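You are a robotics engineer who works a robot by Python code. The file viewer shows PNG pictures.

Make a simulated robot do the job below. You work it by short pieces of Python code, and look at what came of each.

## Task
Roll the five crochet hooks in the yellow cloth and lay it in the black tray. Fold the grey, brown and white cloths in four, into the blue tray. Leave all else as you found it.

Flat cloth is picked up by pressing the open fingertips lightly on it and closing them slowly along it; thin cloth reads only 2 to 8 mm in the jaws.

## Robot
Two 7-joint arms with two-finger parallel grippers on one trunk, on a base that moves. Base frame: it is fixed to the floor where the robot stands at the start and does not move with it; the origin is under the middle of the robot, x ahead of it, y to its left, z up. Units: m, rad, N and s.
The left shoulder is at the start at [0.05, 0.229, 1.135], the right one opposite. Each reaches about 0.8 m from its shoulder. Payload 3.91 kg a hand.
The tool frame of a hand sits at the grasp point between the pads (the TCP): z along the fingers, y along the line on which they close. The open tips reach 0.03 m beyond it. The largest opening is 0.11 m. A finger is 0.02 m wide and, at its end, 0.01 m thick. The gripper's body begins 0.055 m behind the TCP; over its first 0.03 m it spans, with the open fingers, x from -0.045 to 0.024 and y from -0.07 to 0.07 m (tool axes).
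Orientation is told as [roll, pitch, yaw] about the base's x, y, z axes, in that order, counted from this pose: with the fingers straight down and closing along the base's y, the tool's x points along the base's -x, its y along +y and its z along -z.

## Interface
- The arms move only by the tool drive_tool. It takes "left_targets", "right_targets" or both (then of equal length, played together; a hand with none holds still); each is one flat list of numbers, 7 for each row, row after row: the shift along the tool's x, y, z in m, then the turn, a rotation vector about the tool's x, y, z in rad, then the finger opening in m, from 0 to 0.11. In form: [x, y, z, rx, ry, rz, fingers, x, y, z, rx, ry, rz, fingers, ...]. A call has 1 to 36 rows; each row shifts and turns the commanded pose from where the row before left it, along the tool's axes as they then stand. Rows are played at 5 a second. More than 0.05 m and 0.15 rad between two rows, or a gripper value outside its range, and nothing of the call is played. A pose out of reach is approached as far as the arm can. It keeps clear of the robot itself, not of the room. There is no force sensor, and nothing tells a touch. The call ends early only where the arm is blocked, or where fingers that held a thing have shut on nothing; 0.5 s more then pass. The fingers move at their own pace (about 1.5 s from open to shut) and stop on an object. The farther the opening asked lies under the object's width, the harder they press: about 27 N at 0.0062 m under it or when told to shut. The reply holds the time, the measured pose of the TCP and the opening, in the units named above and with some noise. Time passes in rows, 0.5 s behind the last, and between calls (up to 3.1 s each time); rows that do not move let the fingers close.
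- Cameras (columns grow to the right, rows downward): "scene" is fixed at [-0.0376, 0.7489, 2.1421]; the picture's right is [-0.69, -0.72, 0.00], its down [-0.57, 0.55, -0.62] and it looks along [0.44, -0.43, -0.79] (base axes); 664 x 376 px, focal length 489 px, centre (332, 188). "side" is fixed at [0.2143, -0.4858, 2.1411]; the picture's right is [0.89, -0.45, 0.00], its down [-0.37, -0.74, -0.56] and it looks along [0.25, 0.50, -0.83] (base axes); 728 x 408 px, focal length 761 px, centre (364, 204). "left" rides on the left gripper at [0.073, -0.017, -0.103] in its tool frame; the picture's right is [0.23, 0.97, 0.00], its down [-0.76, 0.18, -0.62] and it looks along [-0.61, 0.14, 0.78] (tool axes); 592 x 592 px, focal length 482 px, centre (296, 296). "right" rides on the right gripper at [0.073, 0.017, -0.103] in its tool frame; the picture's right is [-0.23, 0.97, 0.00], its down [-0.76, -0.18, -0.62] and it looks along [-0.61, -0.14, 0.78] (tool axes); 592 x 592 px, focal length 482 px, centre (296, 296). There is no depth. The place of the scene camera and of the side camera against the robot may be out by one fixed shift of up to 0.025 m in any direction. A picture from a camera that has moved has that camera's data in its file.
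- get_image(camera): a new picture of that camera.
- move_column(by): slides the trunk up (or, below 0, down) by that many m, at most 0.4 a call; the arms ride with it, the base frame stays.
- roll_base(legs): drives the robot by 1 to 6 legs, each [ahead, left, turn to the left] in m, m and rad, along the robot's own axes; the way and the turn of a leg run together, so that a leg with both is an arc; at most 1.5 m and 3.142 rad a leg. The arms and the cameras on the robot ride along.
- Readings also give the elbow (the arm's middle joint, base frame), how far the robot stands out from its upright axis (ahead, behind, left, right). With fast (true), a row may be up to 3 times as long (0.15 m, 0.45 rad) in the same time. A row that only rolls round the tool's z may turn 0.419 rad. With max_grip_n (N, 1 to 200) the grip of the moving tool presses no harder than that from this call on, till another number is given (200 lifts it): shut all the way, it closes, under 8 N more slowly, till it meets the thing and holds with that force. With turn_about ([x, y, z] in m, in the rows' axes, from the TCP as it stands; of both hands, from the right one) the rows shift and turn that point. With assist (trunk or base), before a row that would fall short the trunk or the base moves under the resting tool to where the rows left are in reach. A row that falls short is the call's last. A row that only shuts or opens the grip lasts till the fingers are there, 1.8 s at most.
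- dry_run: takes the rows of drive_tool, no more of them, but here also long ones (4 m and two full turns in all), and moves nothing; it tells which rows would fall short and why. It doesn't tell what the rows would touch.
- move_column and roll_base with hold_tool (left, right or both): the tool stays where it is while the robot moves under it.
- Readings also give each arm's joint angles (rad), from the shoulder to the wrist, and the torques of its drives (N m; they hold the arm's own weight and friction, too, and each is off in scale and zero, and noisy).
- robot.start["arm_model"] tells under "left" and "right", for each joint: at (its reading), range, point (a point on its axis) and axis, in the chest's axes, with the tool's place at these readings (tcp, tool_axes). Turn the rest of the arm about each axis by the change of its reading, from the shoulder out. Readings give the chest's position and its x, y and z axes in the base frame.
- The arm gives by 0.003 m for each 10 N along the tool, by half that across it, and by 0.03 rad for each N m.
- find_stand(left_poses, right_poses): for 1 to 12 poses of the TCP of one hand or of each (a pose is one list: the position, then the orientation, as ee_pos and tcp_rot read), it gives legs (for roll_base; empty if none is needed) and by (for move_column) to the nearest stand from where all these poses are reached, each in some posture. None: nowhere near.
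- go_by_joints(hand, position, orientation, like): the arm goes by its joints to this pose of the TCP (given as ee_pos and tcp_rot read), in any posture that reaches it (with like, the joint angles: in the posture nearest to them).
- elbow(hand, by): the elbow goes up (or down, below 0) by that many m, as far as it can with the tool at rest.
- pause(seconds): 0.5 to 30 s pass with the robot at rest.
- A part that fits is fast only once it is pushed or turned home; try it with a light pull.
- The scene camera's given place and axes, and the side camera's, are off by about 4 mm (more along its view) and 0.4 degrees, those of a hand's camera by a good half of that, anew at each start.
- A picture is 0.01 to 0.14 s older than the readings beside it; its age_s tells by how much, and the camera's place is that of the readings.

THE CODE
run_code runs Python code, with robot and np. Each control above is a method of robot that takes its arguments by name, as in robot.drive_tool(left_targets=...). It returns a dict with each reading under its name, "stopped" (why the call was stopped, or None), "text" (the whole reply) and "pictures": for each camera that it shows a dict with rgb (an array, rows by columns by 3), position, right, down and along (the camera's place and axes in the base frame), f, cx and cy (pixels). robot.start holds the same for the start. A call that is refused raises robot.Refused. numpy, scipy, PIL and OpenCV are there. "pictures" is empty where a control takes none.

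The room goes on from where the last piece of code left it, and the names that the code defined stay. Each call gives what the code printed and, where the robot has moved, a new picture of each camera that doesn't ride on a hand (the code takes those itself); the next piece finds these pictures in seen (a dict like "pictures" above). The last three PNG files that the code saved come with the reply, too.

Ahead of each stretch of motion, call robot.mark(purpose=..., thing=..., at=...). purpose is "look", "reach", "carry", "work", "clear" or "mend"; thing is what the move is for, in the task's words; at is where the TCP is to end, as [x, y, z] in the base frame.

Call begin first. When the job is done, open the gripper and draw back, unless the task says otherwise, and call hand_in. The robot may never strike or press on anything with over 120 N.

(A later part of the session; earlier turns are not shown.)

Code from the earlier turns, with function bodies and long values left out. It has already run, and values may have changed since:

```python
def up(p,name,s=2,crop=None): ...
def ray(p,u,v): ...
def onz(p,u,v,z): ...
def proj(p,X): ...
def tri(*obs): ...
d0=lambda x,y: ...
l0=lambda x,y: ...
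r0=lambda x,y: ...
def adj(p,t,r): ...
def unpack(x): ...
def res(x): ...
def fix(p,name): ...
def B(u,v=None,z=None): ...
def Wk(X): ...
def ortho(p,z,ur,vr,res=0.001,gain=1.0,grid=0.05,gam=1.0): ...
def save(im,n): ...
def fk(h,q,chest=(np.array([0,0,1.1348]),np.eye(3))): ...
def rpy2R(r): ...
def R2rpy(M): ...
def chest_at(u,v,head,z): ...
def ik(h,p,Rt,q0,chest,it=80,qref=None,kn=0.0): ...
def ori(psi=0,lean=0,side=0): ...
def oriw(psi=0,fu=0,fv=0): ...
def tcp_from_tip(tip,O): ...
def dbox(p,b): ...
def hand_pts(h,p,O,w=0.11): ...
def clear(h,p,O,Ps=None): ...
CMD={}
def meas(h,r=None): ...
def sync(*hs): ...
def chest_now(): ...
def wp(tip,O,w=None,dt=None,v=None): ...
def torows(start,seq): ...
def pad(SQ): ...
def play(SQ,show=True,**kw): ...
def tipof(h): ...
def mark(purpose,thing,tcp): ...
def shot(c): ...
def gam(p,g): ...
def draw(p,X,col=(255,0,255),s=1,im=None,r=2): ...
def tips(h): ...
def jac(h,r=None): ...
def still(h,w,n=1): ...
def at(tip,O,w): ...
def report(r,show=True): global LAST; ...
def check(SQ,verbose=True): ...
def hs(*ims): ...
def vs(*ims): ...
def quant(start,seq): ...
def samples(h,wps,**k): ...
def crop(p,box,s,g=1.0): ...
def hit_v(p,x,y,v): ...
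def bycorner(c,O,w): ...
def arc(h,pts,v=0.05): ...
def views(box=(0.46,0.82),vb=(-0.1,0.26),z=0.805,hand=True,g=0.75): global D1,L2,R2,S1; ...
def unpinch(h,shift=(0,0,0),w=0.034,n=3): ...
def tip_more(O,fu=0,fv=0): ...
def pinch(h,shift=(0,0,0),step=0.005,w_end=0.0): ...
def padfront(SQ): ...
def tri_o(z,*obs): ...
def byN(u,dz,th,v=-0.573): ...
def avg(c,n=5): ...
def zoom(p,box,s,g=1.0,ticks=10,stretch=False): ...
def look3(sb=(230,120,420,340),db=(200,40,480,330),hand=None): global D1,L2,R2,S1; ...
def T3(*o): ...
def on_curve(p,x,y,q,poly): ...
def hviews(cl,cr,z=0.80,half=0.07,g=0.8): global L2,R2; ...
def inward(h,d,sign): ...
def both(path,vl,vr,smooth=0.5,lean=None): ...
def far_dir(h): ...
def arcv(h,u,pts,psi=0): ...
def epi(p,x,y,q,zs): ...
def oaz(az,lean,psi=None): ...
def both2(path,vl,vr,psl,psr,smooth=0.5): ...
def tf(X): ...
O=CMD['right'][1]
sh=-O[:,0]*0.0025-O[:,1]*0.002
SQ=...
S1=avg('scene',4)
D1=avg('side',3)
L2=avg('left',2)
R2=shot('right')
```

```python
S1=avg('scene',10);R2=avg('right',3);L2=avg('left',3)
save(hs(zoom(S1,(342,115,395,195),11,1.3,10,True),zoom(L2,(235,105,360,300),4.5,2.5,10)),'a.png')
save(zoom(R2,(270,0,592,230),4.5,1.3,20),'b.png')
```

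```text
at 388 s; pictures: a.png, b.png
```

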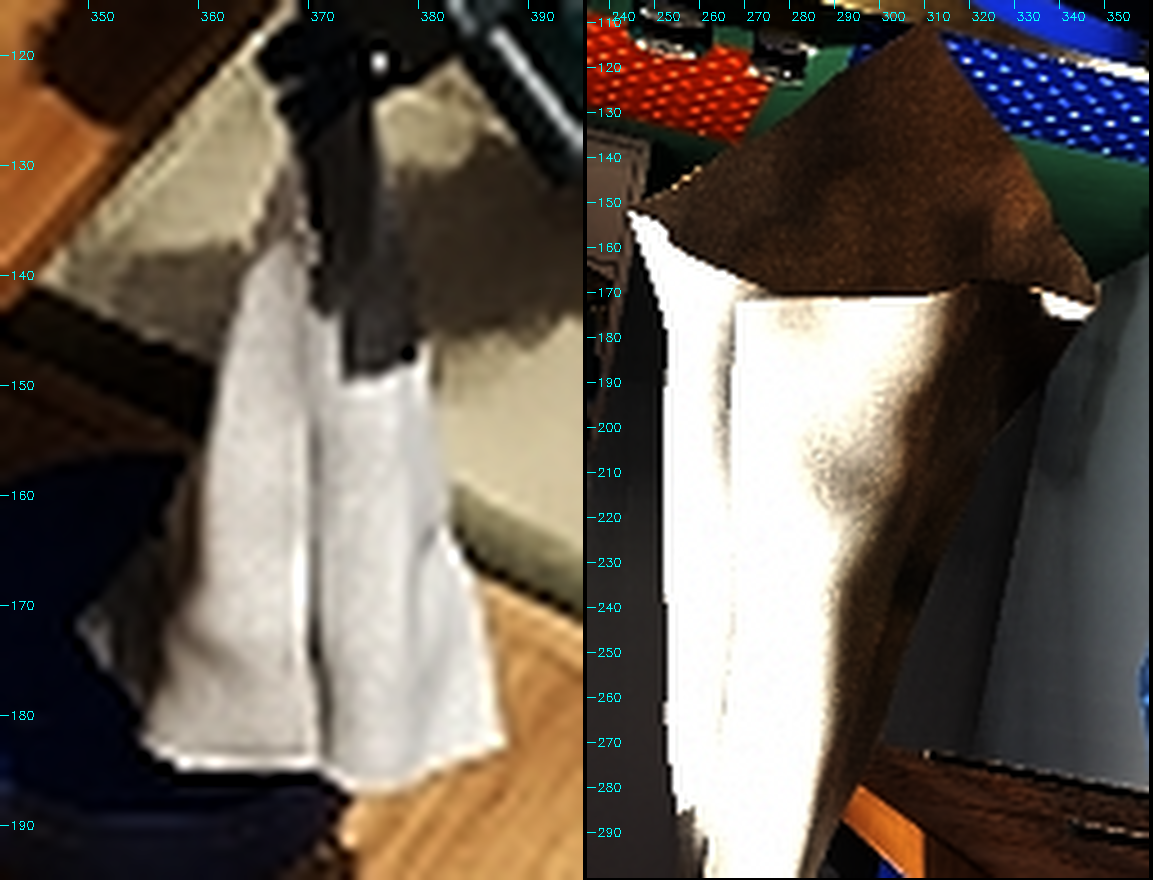

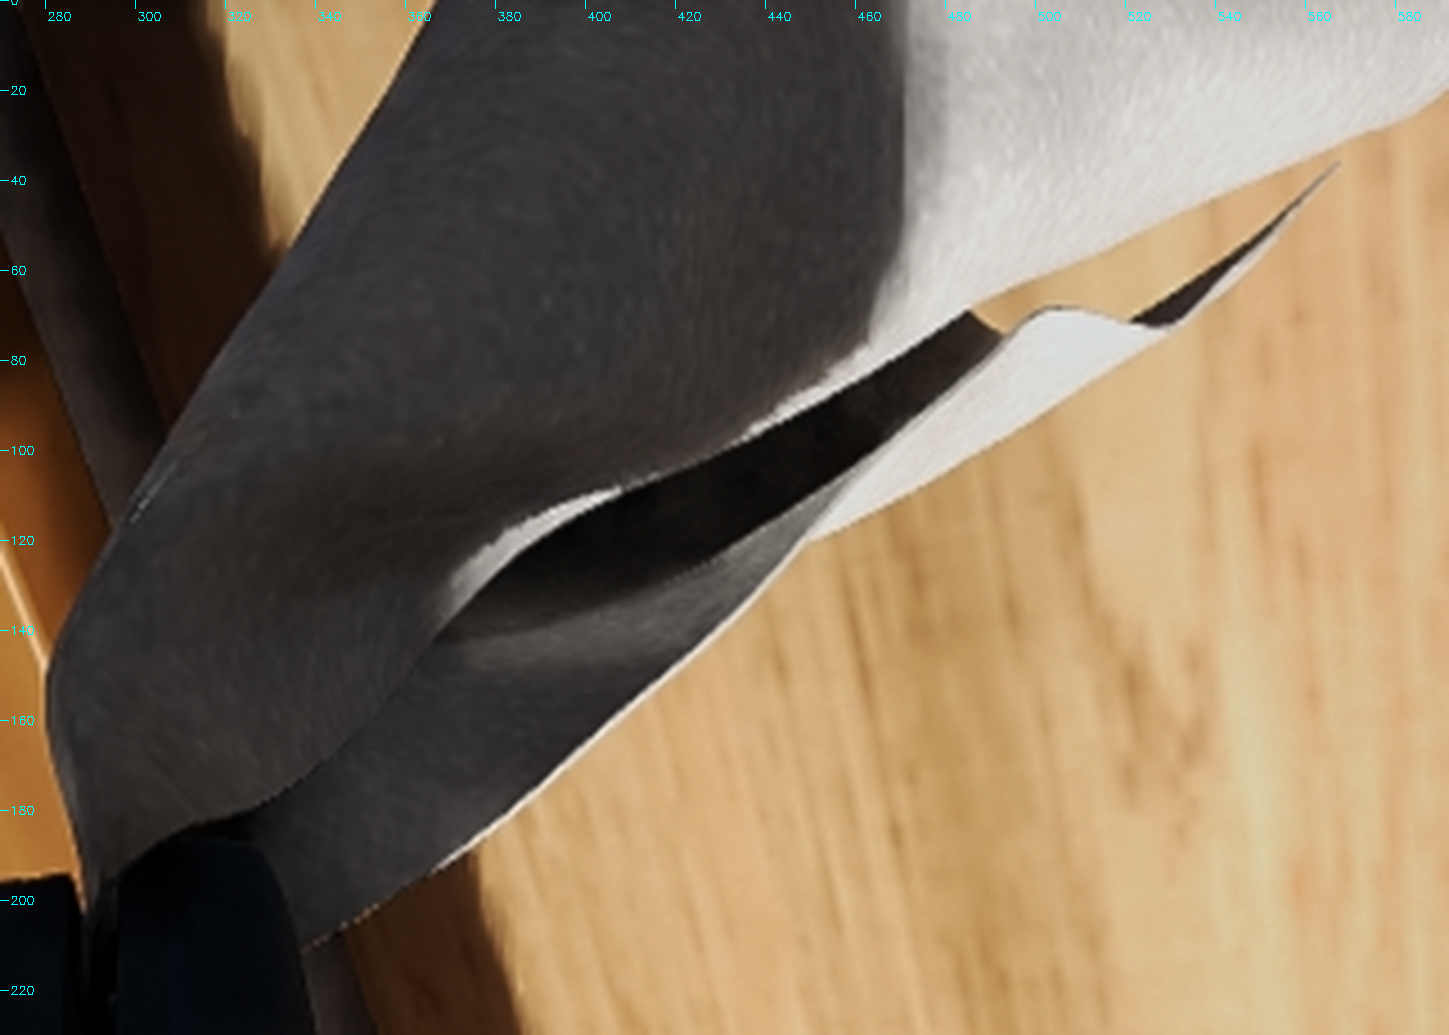

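```python
print('left corner',T3((S1,371,184),(L2,268,171),(R2,567,36)),T3((S1,371,184),(L2,268,171)),T3((L2,268,171),(R2,567,36)))
print('left lobe',T3((S1,355.5,183),(L2,313,170)),T3((S1,355.5,183),(R2,528,73)))
print('back lobe',T3((S1,349,171.5),(L2,347,174)))
print('right corner?',T3((S1,388,183),(L2,244,152)),' right lobe',T3((S1,376,187),(L2,256,161)))
print('edge up',[on_curve(S1,*q,L2,[(268,171),(267,200),(267,240),(265,270),(262,300)]) for q in[(370.5,175),(370.5,160)]])
print('edge up R',[on_curve(S1,*q,R2,[(567,36),(550,52),(525,72),(505,68),(492,75),(460,107),(430,140)]) for q in[(370.5,175),(370.5,160)]])
print('bottom',[on_curve(S1,*q,L2,[(268,171),(290,170),(312,170),(325,167)]) for q in[(366,185),(360,185)]])
o,d=ray(L2,312,110);print([Wk(o+d*t).round(3) for t in(0.55,0.6,0.65)])
```

```text
left corner (array([ 0.5544, -0.092 ,  0.9746]), [0.0021, 0.0026, 0.0006]) (array([ 0.5542, -0.0921,  0.9745]), [0.0024, 0.0024]) (array([ 0.5535, -0.0918,  0.9741]), [0.0016, 0.0016])
left lobe (array([ 0.6001, -0.0761,  0.9653]), [0.0015, 0.0015]) (array([ 0.5893, -0.0728,  0.9693]), [0.0102, 0.0102])
back lobe (array([ 0.6451, -0.1107,  0.956 ]), [0.0019, 0.0019])
right corner? (array([ 0.5224, -0.1421,  0.9512]), [0.0004, 0.0004])  right lobe (array([ 0.5389, -0.0967,  0.9659]), [0.0019, 0.0019])
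edge up [(array([ 0.5593, -0.0889,  1.0198]), 0.3), (array([ 0.568 , -0.097 ,  1.0741]), 0.2)]
edge up R [(array([ 0.5611, -0.0923,  1.0152]), 0.3), (array([ 0.5711, -0.1029,  1.0666]), 0.2)]
bottom [(array([ 0.5688, -0.0837,  0.9706]), 0.2), (array([ 0.585 , -0.0753,  0.9681]), 0.3)]
[array([ 0.585, -0.076,  0.904]), array([ 0.591, -0.124,  0.891]), array([ 0.596, -0.172,  0.878])]
at 388 s; pictures: none, as the robot has not moved
```

```python
SQ={'right':samples('right',[wp((0.59,-0.105,1.205),oriw(-5,33,-15),dt=2.5)],smooth=0.8)}
if check(SQ):
    mark('work','white cloth (bring the next corner to the left hand)',SQ['right'][-1][0]);play(SQ)
```

```text
right 17 rows; step [0.001 0.111] ikerr 0.0002 clear ('shelf', 0.167, 15) q [ 2.42  0.66 -1.7   1.94  1.7  -1.77  1.27]
hands apart (0.385, 16) | every row is in reach
t 391.7 stopped: None | chest [0.154 0.071 1.134]
  left tip [0.5463 0.2997 1.0397] err [ 1.2 -0.4 -0.2] rot 0.005 w 0.0419 elbow [0.27 0.6  1.14] q [ 1.64  1.42 -1.57  1.89  2.54 -1.21 -1.26] tq [7.49, -0.47, 6.34, -0.22] ('shelf', 0.039)
  right tip [ 0.5888 -0.1046  1.2066] err [-1.3  0.3  1.6] rot 0.004 w 0.0018 elbow [ 0.38 -0.33  1.33] q [ 2.42  0.65 -1.69  1.93  1.7  -1.77  1.27] tq [9.07, -1.53, 5.24, -4.01] ('shelf', 0.169)
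at 392 s; pictures: scene, side
```

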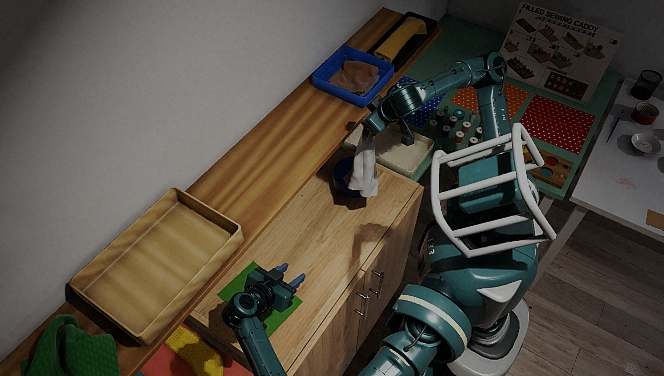

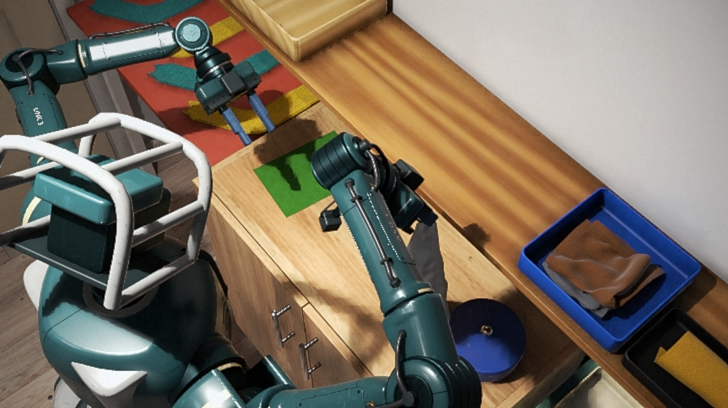

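```python
S1=avg('scene',8);R2=avg('right',2);L2=avg('left',3);D1=avg('side',2)
save(hs(zoom(S1,(335,115,400,205),10,1.1,10,True),zoom(L2,(215,85,375,300),4.2,2.0,10)),'a.png')
save(hs(gam(R2,1.1)['rgb'],zoom(D1,(360,200,490,360),4,0.9,10)),'b.png')
```

```text
at 393 s; pictures: a.png, b.png
```

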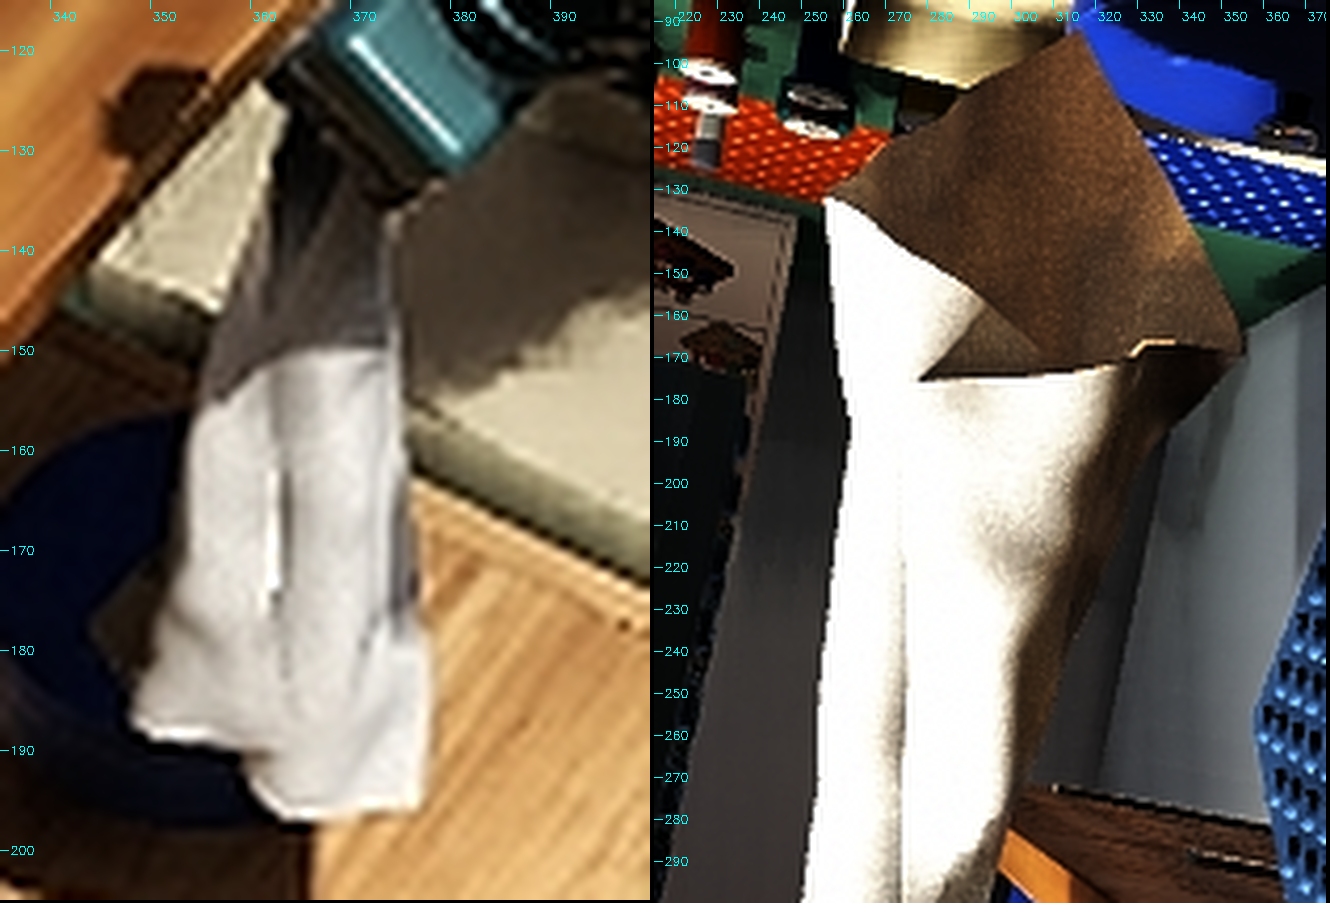

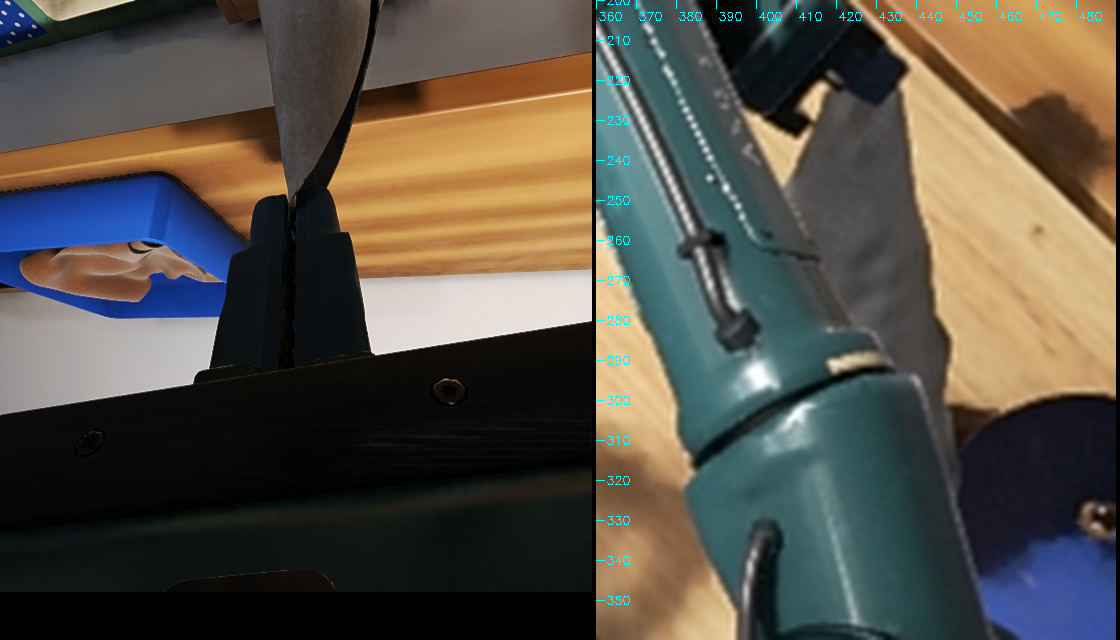

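```python
def epi(p,x,y,q,ts):
    o,d=ray(p,x,y);return [(Wk(o+d*t).round(3).tolist(),proj(q,o+d*t).round(1).tolist()) for t in ts]
print('corner',epi(L2,275,176,S1,(0.47,0.49,0.51,0.53,0.55)))
print('lobe',T3((S1,348.5,187),(L2,323,172)))
print('bottom',[on_curve(S1,*q,L2,[(275,176),(300,174),(323,172)]) for q in[(354,189),(359,190)]])
print('edge',[on_curve(S1,*q,L2,[(275,176),(273,200),(274,240),(273,300)]) for q in[(363.5,180),(363,170),(362.5,160)]])
bR=[(256,132),(270,143),(289,154),(303,168)]
print('right bottom',[on_curve(S1,*q,L2,bR) for q in[(377,195),(370,196.5),(364,197),(361,194),(359.5,191)]])
save(hs(zoom(S1,(340,160,385,205),18,2.2,5,True),zoom(L2,(245,120,335,215),8.5,4.0,10)),'a.png')
```

```text
corner [([0.556, -0.014, 0.988], [357.8, 198.7]), ([0.557, -0.034, 0.985], [361.0, 194.6]), ([0.558, -0.054, 0.982], [364.0, 190.6]), ([0.559, -0.074, 0.98], [367.1, 186.7]), ([0.561, -0.093, 0.977], [370.1, 182.8])]
lobe (array([ 0.6074, -0.0479,  0.9697]), [0.002, 0.002])
bottom [(array([ 0.5898, -0.0479,  0.974 ]), 0.2), (array([ 0.5736, -0.0502,  0.9783]), 0.1)]
edge [(array([ 0.5648, -0.0574,  1.0248]), 0.1), (array([ 0.5723, -0.0636,  1.0594]), 0.1), (array([ 0.5785, -0.0677,  1.0954]), 0.4)]
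right bottom [(array([ 0.5327, -0.0934,  0.9357]), 0.3), (array([ 0.544 , -0.069 ,  0.9466]), 0.1), (array([ 0.5557, -0.0521,  0.9542]), 0.0), (array([ 0.568 , -0.0545,  0.9577]), 0.1), (array([ 0.5765, -0.0592,  0.9615]), 0.3)]
at 393 s; pictures: a.png
```

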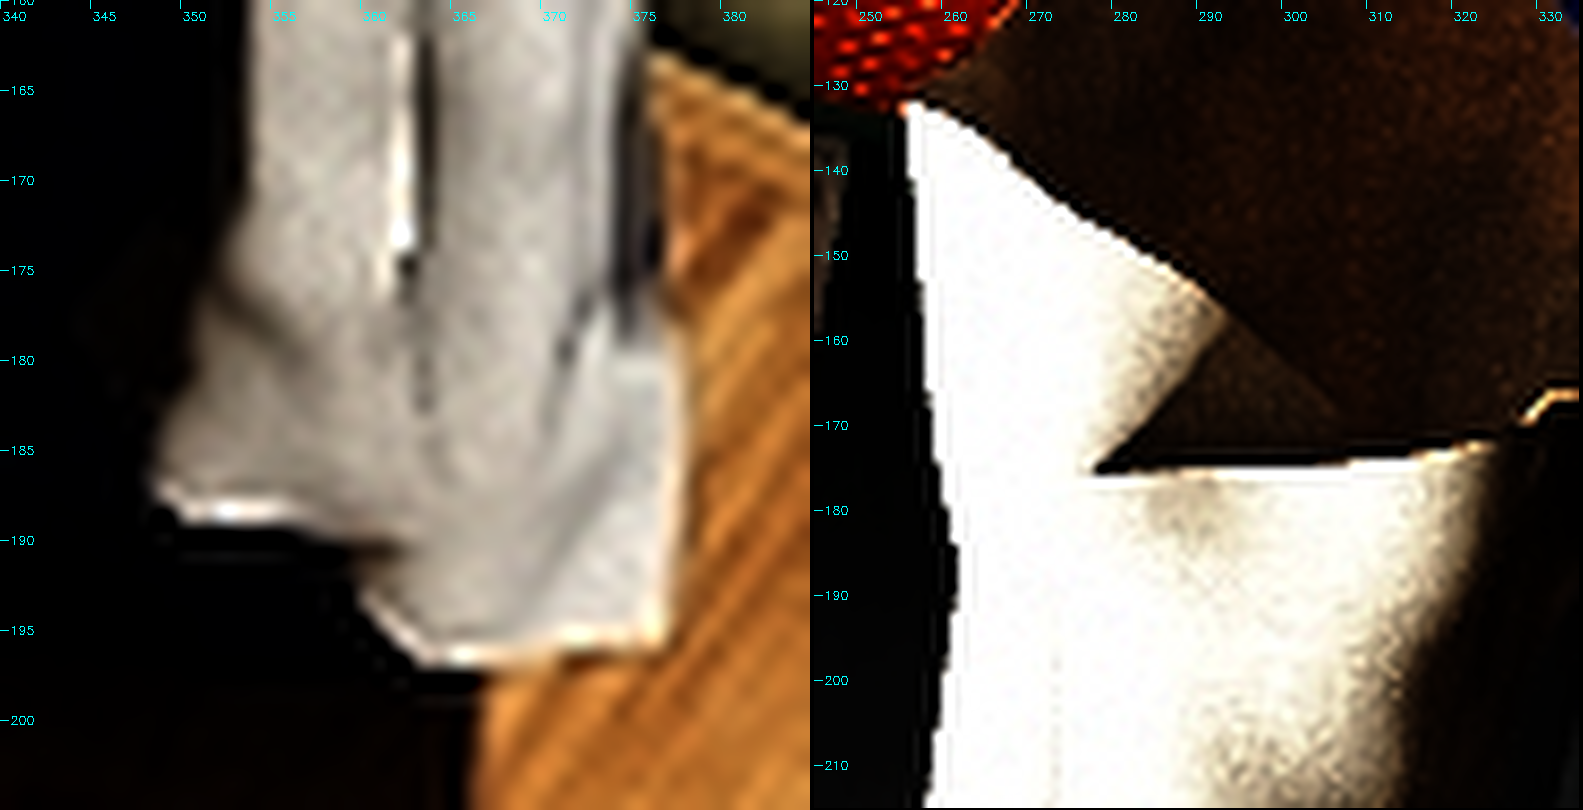

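```python
OG=oaz(-27,66)
SQ={'left':samples('left',[wp((0.552,0.17,1.02),oaz(-76,50),0.04,dt=1.1),wp((0.545,0.06,1.0),oaz(-52,50),0.04,dt=1.1),wp((0.533,-0.02,0.992),OG,0.04,dt=1.3)])}
if check(SQ):
    mark('reach','white cloth (second corner)',SQ['left'][-1][0]);play(SQ)
    La=L2;S1=avg('scene',6);L2=avg('left',2);D1=avg('side',2)
    save(hs(zoom(S1,(335,150,400,230),10,1.3,10,True),zoom(L2,(150,20,450,370),2.5,1.2,20)),'a.png')
```

```text
left 20 rows; step [0.024 0.077] ikerr 0.0002 clear ('shelf', 0.04, 0) q [ 1.53  0.14 -1.76  2.33  0.27 -1.67  1.74]
hands apart (0.156, 15) | every row is in reach
t 397.1 stopped: None | chest [0.154 0.071 1.134]
  left tip [ 0.534  -0.0205  0.991 ] err [ 0.9 -0.5 -1.1] rot 0.005 w 0.0419 elbow [0.51 0.32 1.11] q [ 1.5   0.14 -1.75  2.32  0.26 -1.68  1.71] tq [10.11, -0.13, 5.28, 0.77] ('shelf', 0.087)
  right tip [ 0.5888 -0.1046  1.2066] err [-1.3  0.3  1.6] rot 0.003 w 0.0018 elbow [ 0.38 -0.33  1.33] q [ 2.42  0.65 -1.69  1.93  1.7  -1.77  1.27] tq [8.82, -1.51, 5.22, -4.22] ('shelf', 0.169)
at 397 s; pictures: scene, side, a.png
```

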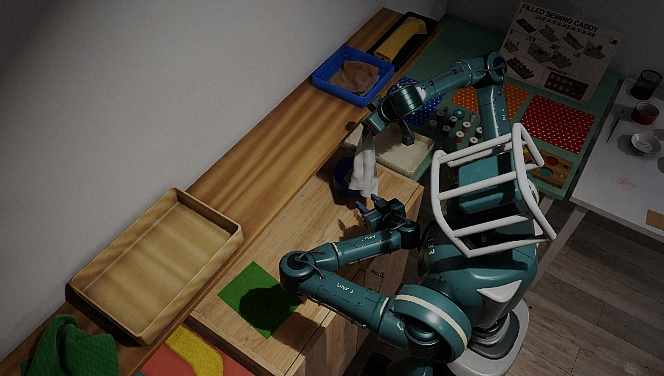

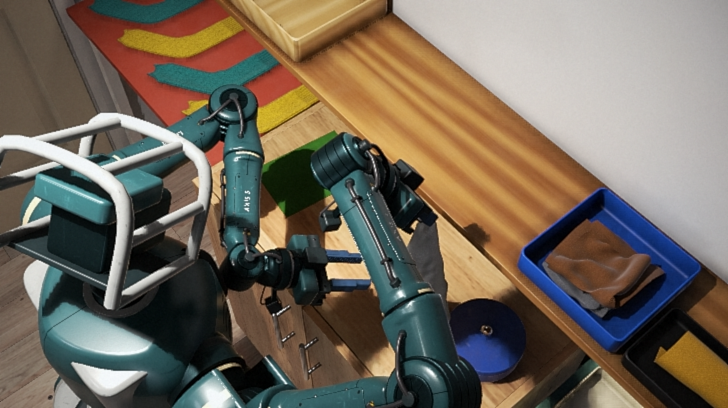

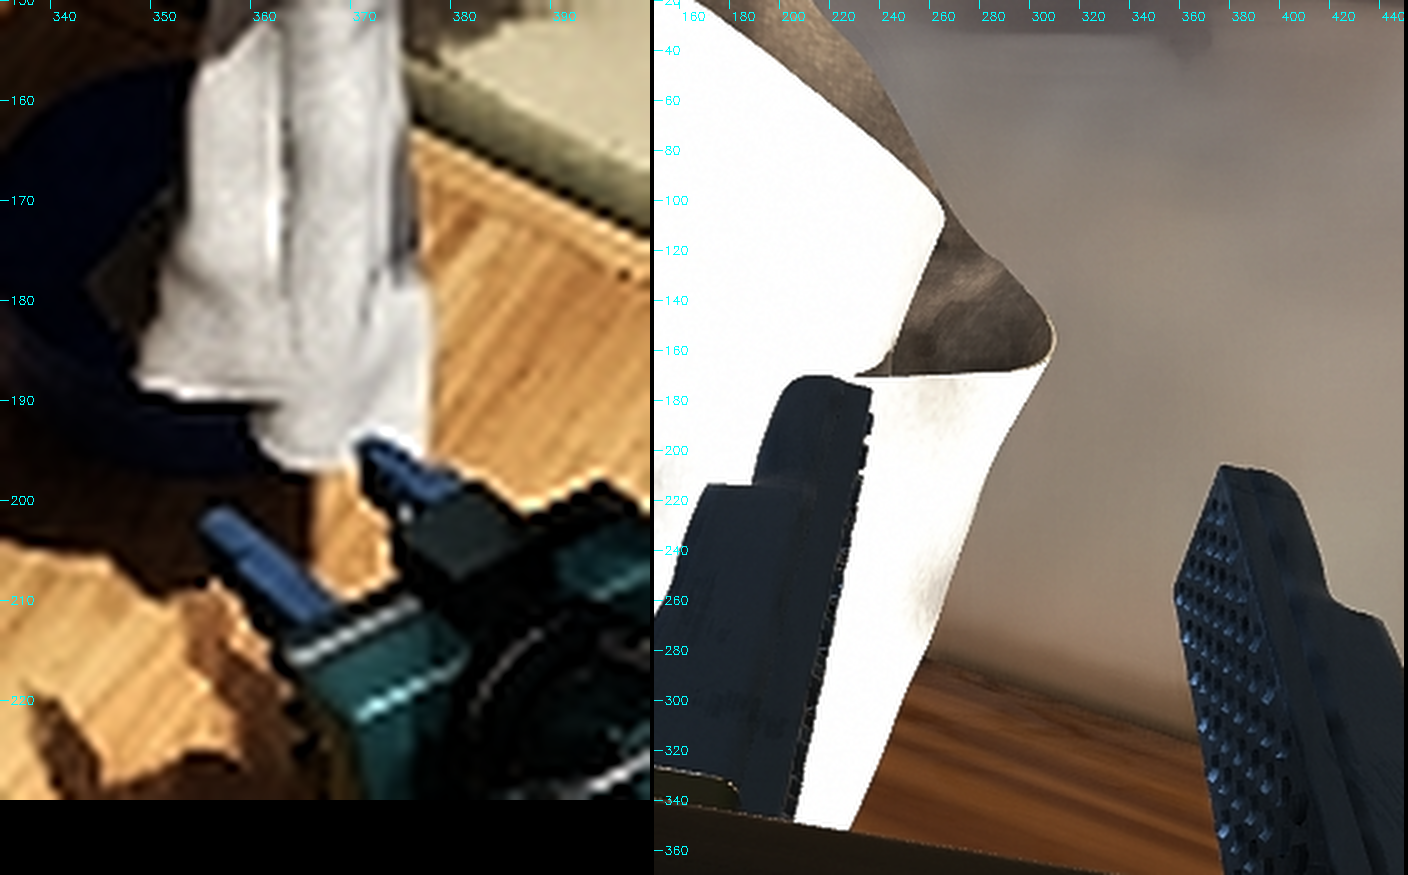

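```python
print(proj(L2,B(np.array([0.558,-0.054,0.982]))).round(), T3((L2,231,170),(La,277,175.5)))
SQ={'left':samples('left',[wp((0.566,-0.056,0.987),OG,dt=1.3)])}
if check(SQ):
    mark('reach','white cloth (second corner)',SQ['left'][-1][0]);play(SQ)
    S1=avg('scene',6);L2=avg('left',2);D1=avg('side',2)
    save(hs(zoom(S1,(335,150,400,230),10,1.3,10,True),zoom(L2,(150,20,450,370),2.5,1.6,20)),'a.png')
```

```text
[241. 172.] (array([ 0.5605, -0.0597,  0.9814]), [0.0006, 0.0006])
left 9 rows; step [0.007 0.   ] ikerr 0.0001 clear ('shelf', 0.087, 1) q [ 1.5   0.08 -1.73  2.14  0.27 -1.56  1.68]
hands apart (0.146, 8) | every row is in reach
t 399.3 stopped: None | chest [0.154 0.071 1.135]
  left tip [ 0.5678 -0.0564  0.9857] err [ 1.8 -0.5 -1.4] rot 0.006 w 0.0419 elbow [0.51 0.31 1.11] q [ 1.5   0.08 -1.74  2.14  0.26 -1.56  1.67] tq [10.43, 0.02, 5.97, 0.67] ('shelf', 0.087)
  right tip [ 0.5888 -0.1046  1.2066] err [-1.3  0.3  1.6] rot 0.003 w 0.0018 elbow [ 0.38 -0.33  1.33] q [ 2.42  0.66 -1.69  1.93  1.7  -1.77  1.27] tq [9.17, -1.86, 4.84, -4.1] ('shelf', 0.169)
at 399 s; pictures: scene, side, a.png
```

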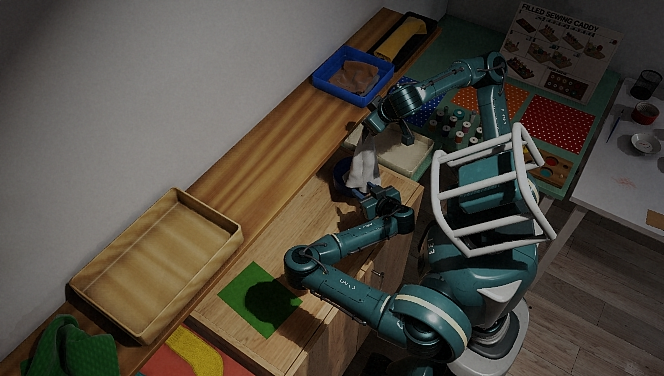

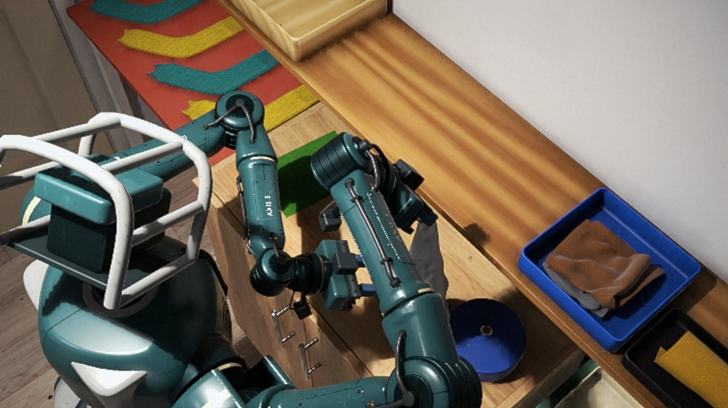

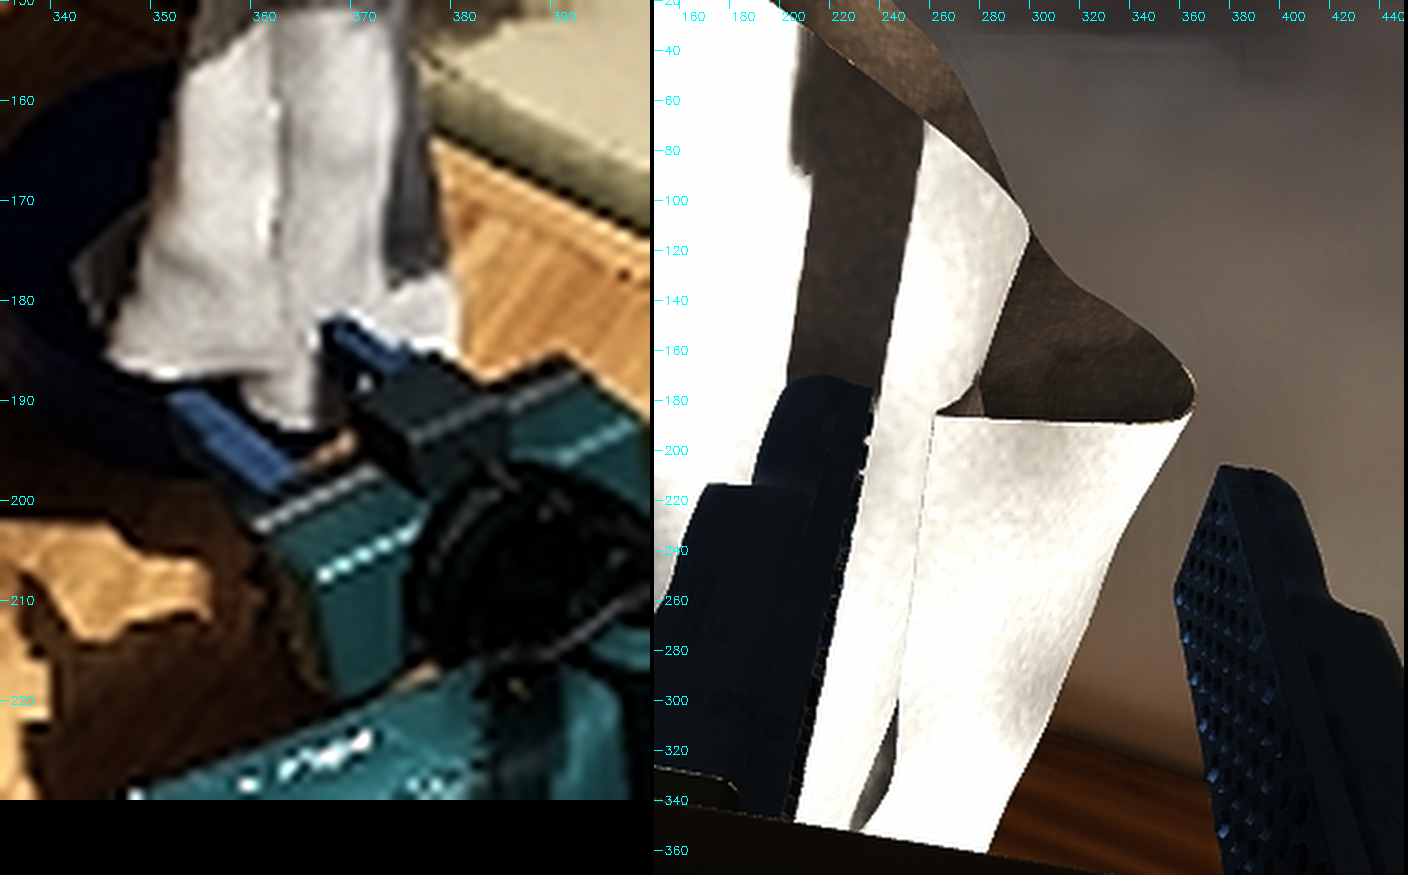

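```python
p,O=meas('left');tip=p+0.03*O[:,2]
o,d=ray(L2,262,187)
for t in np.arange(0.145,0.19,0.006):
    X=o+d*t;print(round(t,3),Wk(X).round(4),tf(Wk(X)),proj(S1,X).round(1))
S1=avg('scene',12)
save(hs(zoom(S1,(340,165,385,205),18,2.5,5,True),zoom(L2,(215,90,375,260),5,3.5,10)),'a.png')
```

```text
0.145 [ 0.5573 -0.0643  0.979 ] [ 0.0084 -0.0118 -0.0027] [366.1 189.2]
0.151 [ 0.5627 -0.0668  0.9792] [ 0.0058 -0.0116  0.0027] [365.  187.8]
0.157 [ 0.5681 -0.0694  0.9795] [ 0.0031 -0.0114  0.0081] [363.9 186.4]
0.163 [ 0.5736 -0.0719  0.9797] [ 0.0005 -0.0112  0.0135] [362.8 185. ]
0.169 [ 0.579  -0.0745  0.9799] [-0.0022 -0.011   0.0189] [361.7 183.6]
0.175 [ 0.5844 -0.077   0.9802] [-0.0048 -0.0109  0.0243] [360.7 182.3]
0.181 [ 0.5899 -0.0795  0.9804] [-0.0074 -0.0107  0.0297] [359.6 180.9]
0.187 [ 0.5953 -0.0821  0.9806] [-0.0101 -0.0105  0.035 ] [358.5 179.6]
at 399 s; pictures: a.png
```

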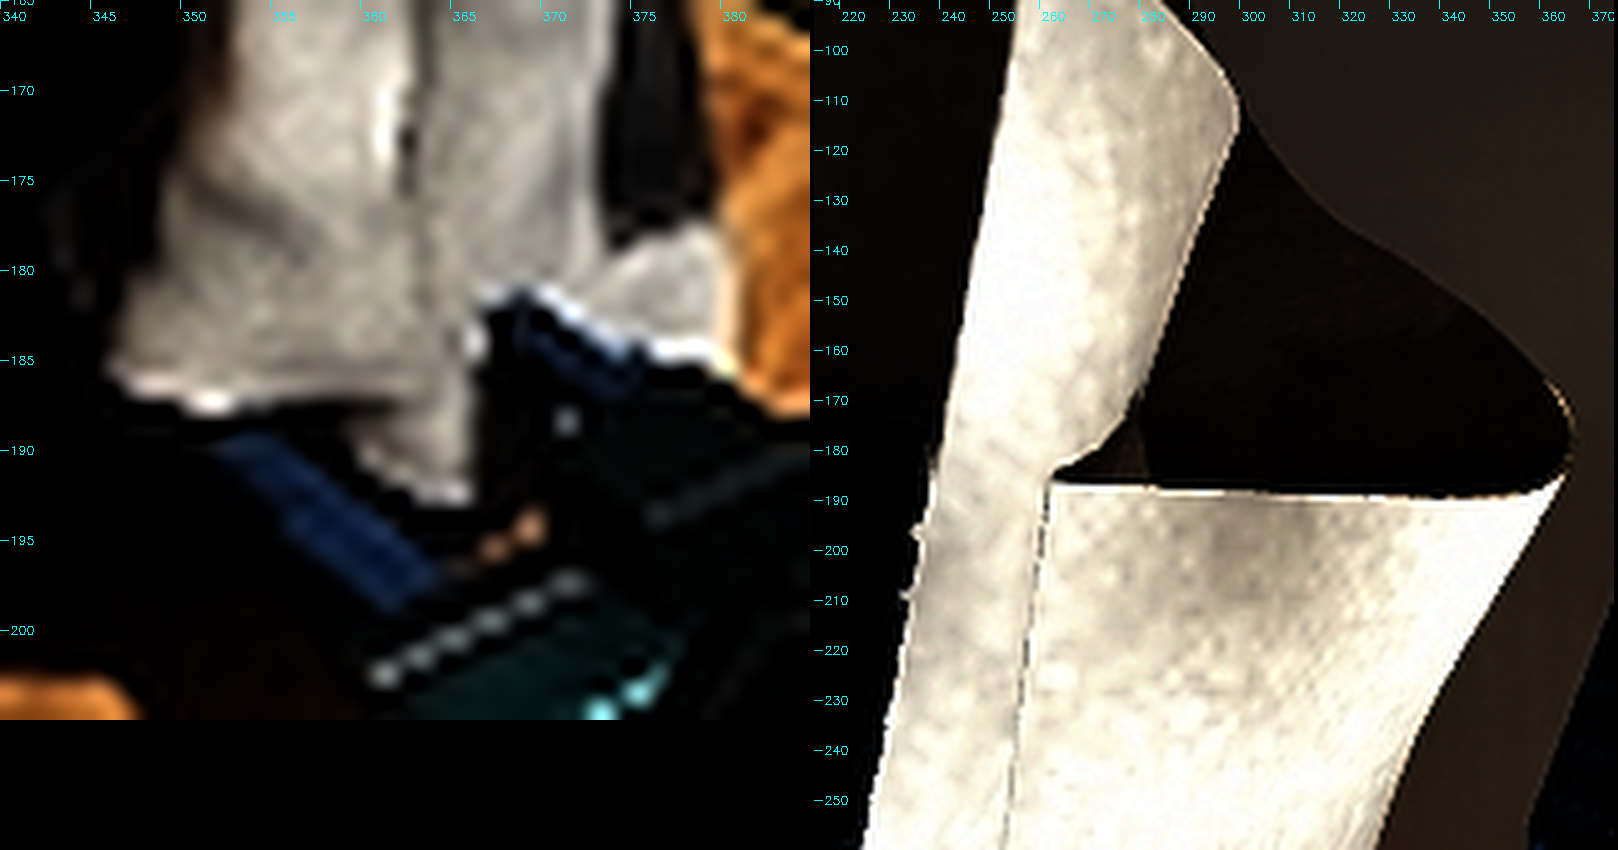

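```python
OG=oaz(-15,66)
SQ={'right':samples('right',[wp((0.611,-0.105,1.305),oriw(-5,38,-13),dt=1.8)],smooth=0.8),
    'left':samples('left',[wp((0.552,-0.050,1.015),oaz(-23,66),dt=0.6),wp((0.560,-0.052,1.089),OG,dt=1.2)],smooth=0.8)}
if check(SQ):
    mark('mend','white cloth (second corner)',SQ['left'][-1][0]);play(SQ)
```

```text
right 13 rows; step [0.011 0.01 ] ikerr 0.0002 clear ('shelf', 0.169, 0) q [ 2.51  0.58 -1.64  1.64  1.69 -1.82  1.06]
left 13 rows; step [0.012 0.023] ikerr 0.0002 clear ('shelf', 0.086, 2) q [ 1.64 -0.06 -1.46  2.08  0.53 -1.88  1.64]
hands apart (0.139, 12) | every row is in reach
t 402.2 stopped: None | chest [0.154 0.071 1.135]
  left tip [ 0.5618 -0.0527  1.0883] err [ 1.8 -0.6 -0.7] rot 0.005 w 0.0419 elbow [0.51 0.26 1.16] q [ 1.64 -0.06 -1.47  2.07  0.53 -1.87  1.64] tq [10.6, -0.07, 6.09, -0.73] ('shelf', 0.092)
  right tip [ 0.6099 -0.1041  1.307 ] err [-1.   1.1  2. ] rot 0.005 w 0.0018 elbow [ 0.36 -0.31  1.35] q [ 2.51  0.57 -1.64  1.63  1.7  -1.83  1.06] tq [9.5, -1.89, 4.42, -3.64] ('shelf', 0.244)
at 402 s; pictures: scene, side
```

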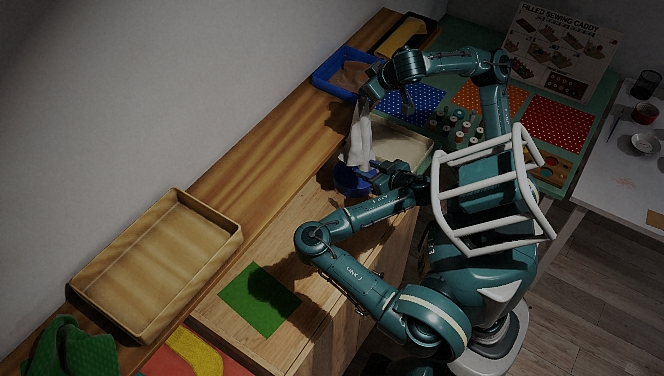

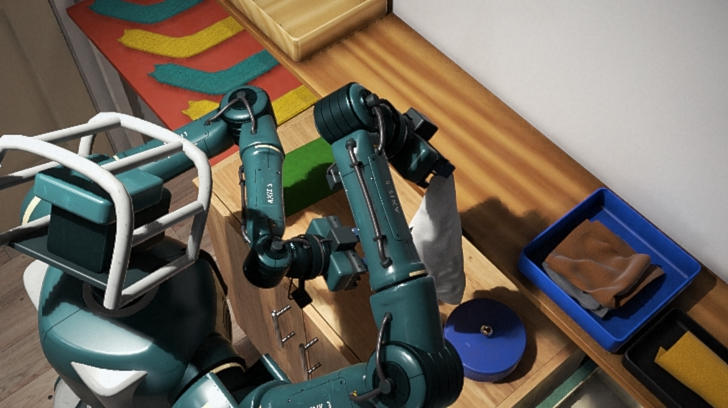

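```python
S1=avg('scene',8);L2=avg('left',2);D1=avg('side',2)
save(hs(zoom(S1,(335,100,405,200),8.5,1.3,10,True),zoom(L2,(130,20,450,370),2.5,1.6,20)),'a.png')
```

```text
at 403 s; pictures: a.png
```

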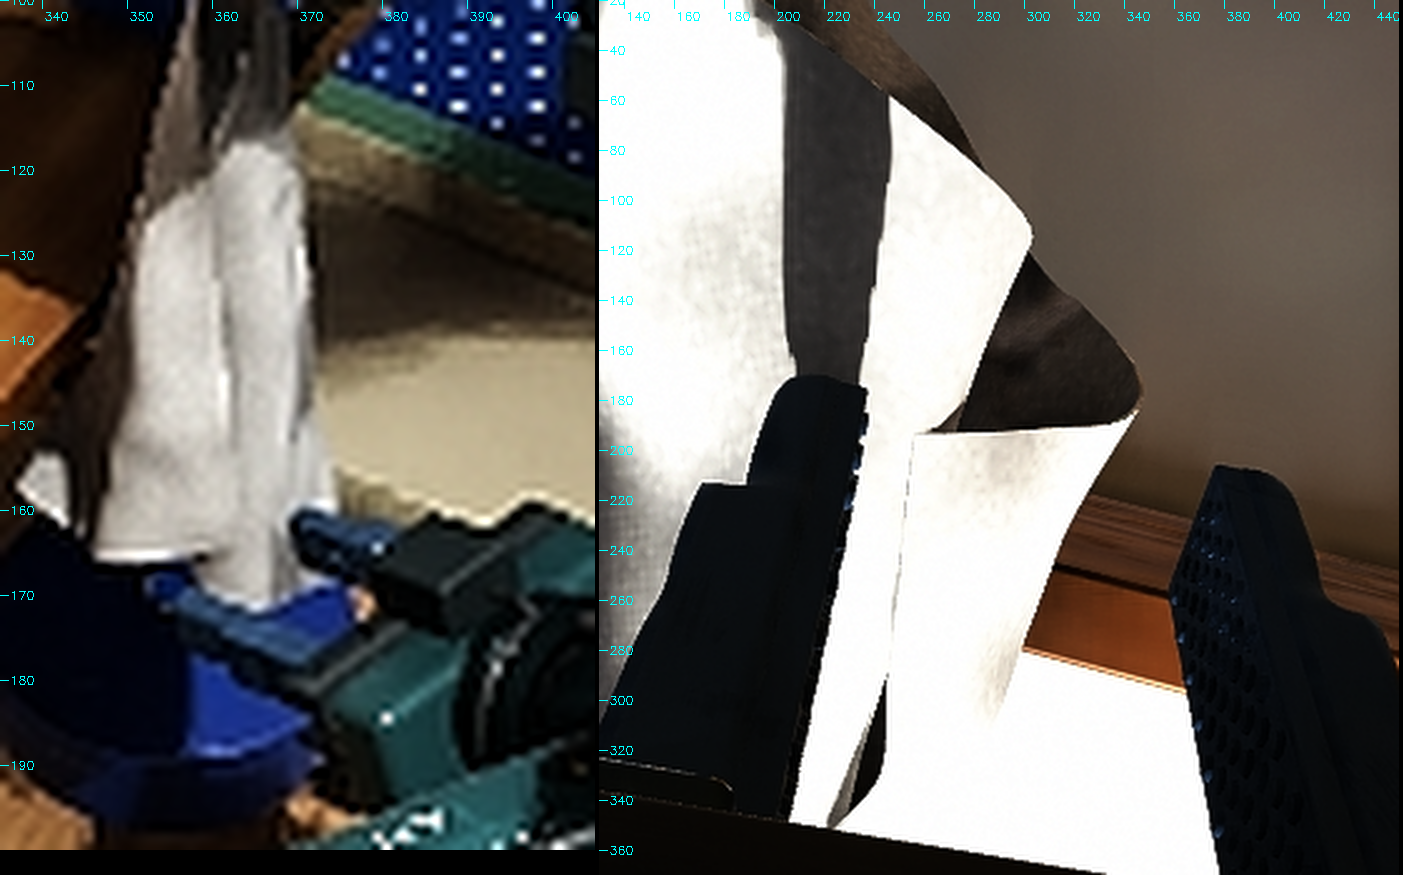

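```python
print(T3((L2,256,193),(S1,362.5,165)))
SQ={'left':samples('left',[wp((0.598,-0.059,1.088),OG,dt=1.2)])}
if check(SQ):
    mark('reach','white cloth (second corner)',SQ['left'][-1][0]);play(SQ)
    S1=avg('scene',8);L2=avg('left',2);D1=avg('side',2)
    save(hs(zoom(S1,(325,100,395,200),8.5,1.3,10,True),zoom(L2,(130,20,450,370),2.5,1.3,20)),'a.png')
```

```text
(array([ 0.5741, -0.0661,  1.0821]), [0.0036, 0.0036])
left 8 rows; step [0.006 0.   ] ikerr 0.0001 clear ('shelf', 0.091, 4) q [ 1.64 -0.02 -1.48  1.98  0.51 -1.75  1.59]
hands apart (0.123, 7) | every row is in reach
t 404.9 stopped: None | chest [0.154 0.071 1.135]
  left tip [ 0.5996 -0.0598  1.0873] err [ 1.6 -0.8 -0.7] rot 0.005 w 0.0419 elbow [0.51 0.27 1.16] q [ 1.63 -0.02 -1.47  1.97  0.51 -1.75  1.57] tq [10.69, -0.23, 6.06, -0.65] ('shelf', 0.09)
  right tip [ 0.6101 -0.104   1.3066] err [-0.9  1.1  1.6] rot 0.005 w 0.0018 elbow [ 0.36 -0.31  1.35] q [ 2.51  0.57 -1.64  1.64  1.7  -1.82  1.06] tq [9.22, -1.62, 4.71, -4.27] ('shelf', 0.243)
at 405 s; pictures: scene, side, a.png
```

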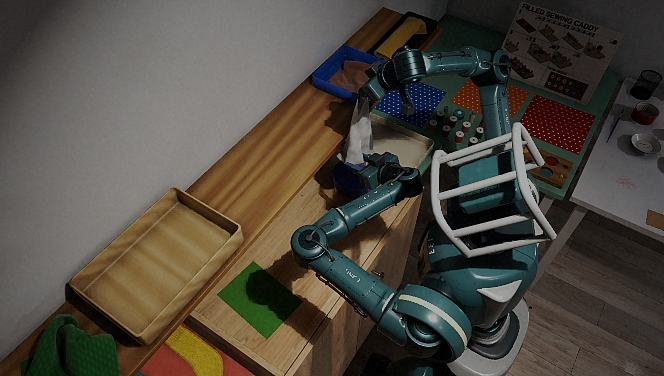

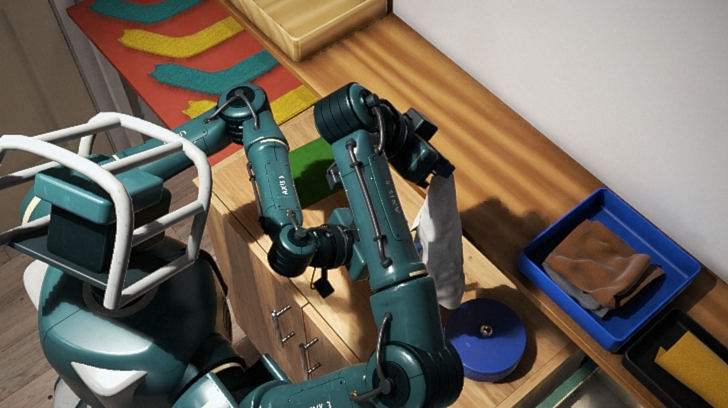

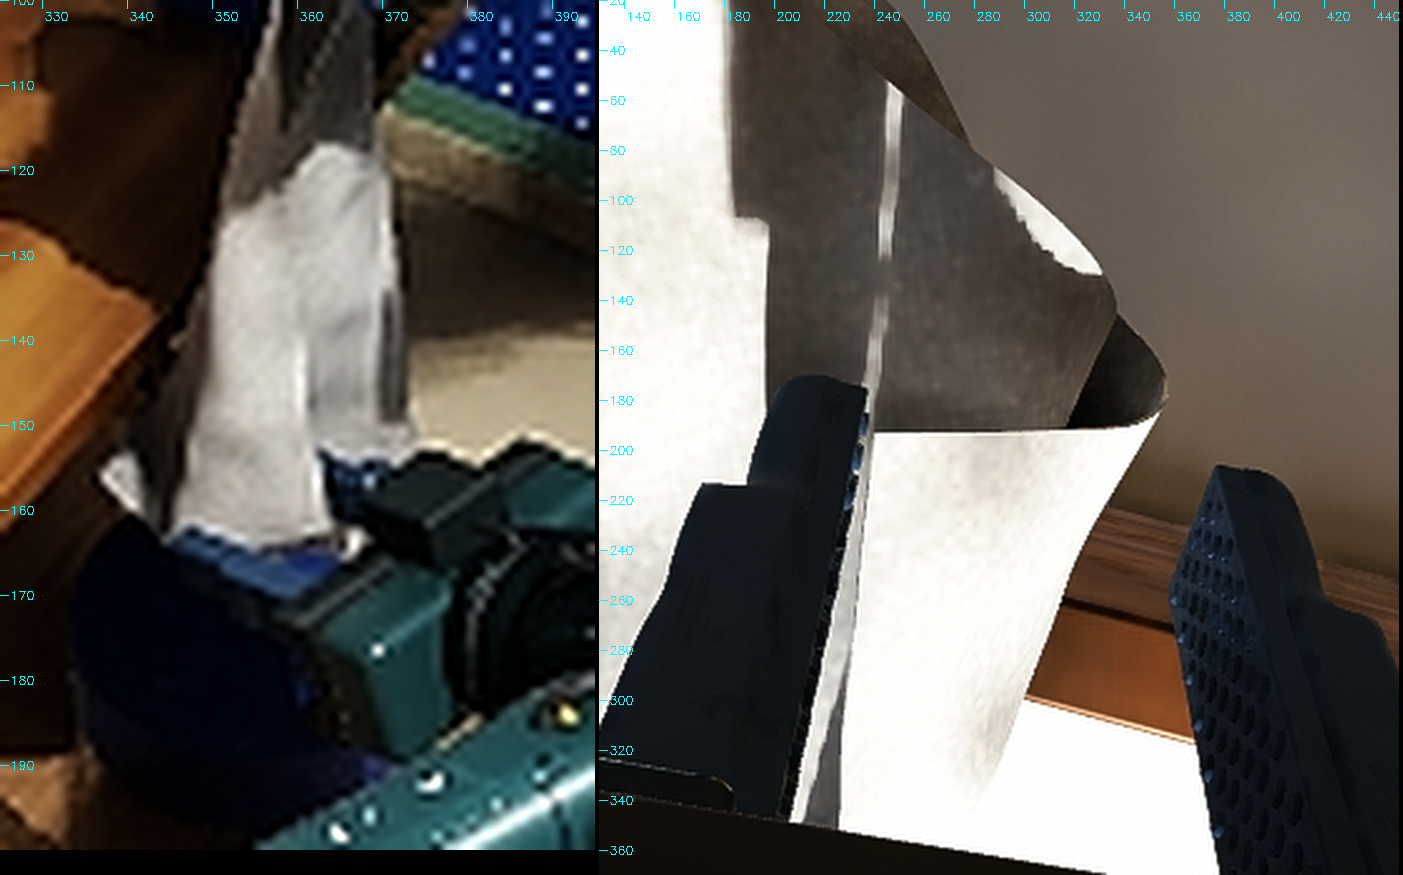

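```python
p,O=meas('left');tip=p+0.03*O[:,2]
o,d=ray(L2,240,193)
for t in np.arange(0.120,0.165,0.006):
    X=o+d*t;print(round(t,3),Wk(X).round(4),tf(Wk(X)),proj(S1,X).round(1))
S1=avg('scene',12)
for q in[(358,164.5),(352,164),(346,162.5)]:
    X,e=on_curve(S1,*q,L2,[(240,193),(300,192.5),(340,190),(355,184)]);print(q,X,e,tf(X))
save(hs(zoom(S1,(338,140,383,180),18,1.5,5,True),zoom(L2,(200,150,375,330),4,1.0,10)),'a.png')
```

```text
0.12 [ 0.5652 -0.0687  1.082 ] [ 0.0173 -0.0176 -0.0261] [366.5 164.8]
0.126 [ 0.571  -0.0704  1.0823] [ 0.0146 -0.0177 -0.0207] [365.  163.5]
0.132 [ 0.5768 -0.072   1.0827] [ 0.0118 -0.0177 -0.0154] [363.6 162.3]
0.138 [ 0.5826 -0.0736  1.083 ] [ 0.0091 -0.0178 -0.0101] [362.2 161. ]
0.144 [ 0.5883 -0.0752  1.0833] [ 0.0063 -0.0178 -0.0047] [360.8 159.7]
0.15 [ 0.5941 -0.0768  1.0837] [ 0.0036 -0.0179  0.0006] [359.4 158.5]
0.156 [ 0.5999 -0.0784  1.084 ] [ 0.0008 -0.0179  0.0059] [358.  157.2]
0.162 [ 0.6056 -0.08    1.0843] [-0.0019 -0.018   0.0113] [356.6 156. ]
(358, 164.5) [ 0.5869 -0.0581  1.0797] 0.6 [ 0.0121 -0.0017 -0.0085]
(352, 164) [ 0.603  -0.0516  1.0778] 0.5 [0.0082 0.0087 0.0049]
(346, 162.5) [ 0.6214 -0.0485  1.0756] 1.3 [0.0034 0.0165 0.0213]
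at 405 s; pictures: a.png
```

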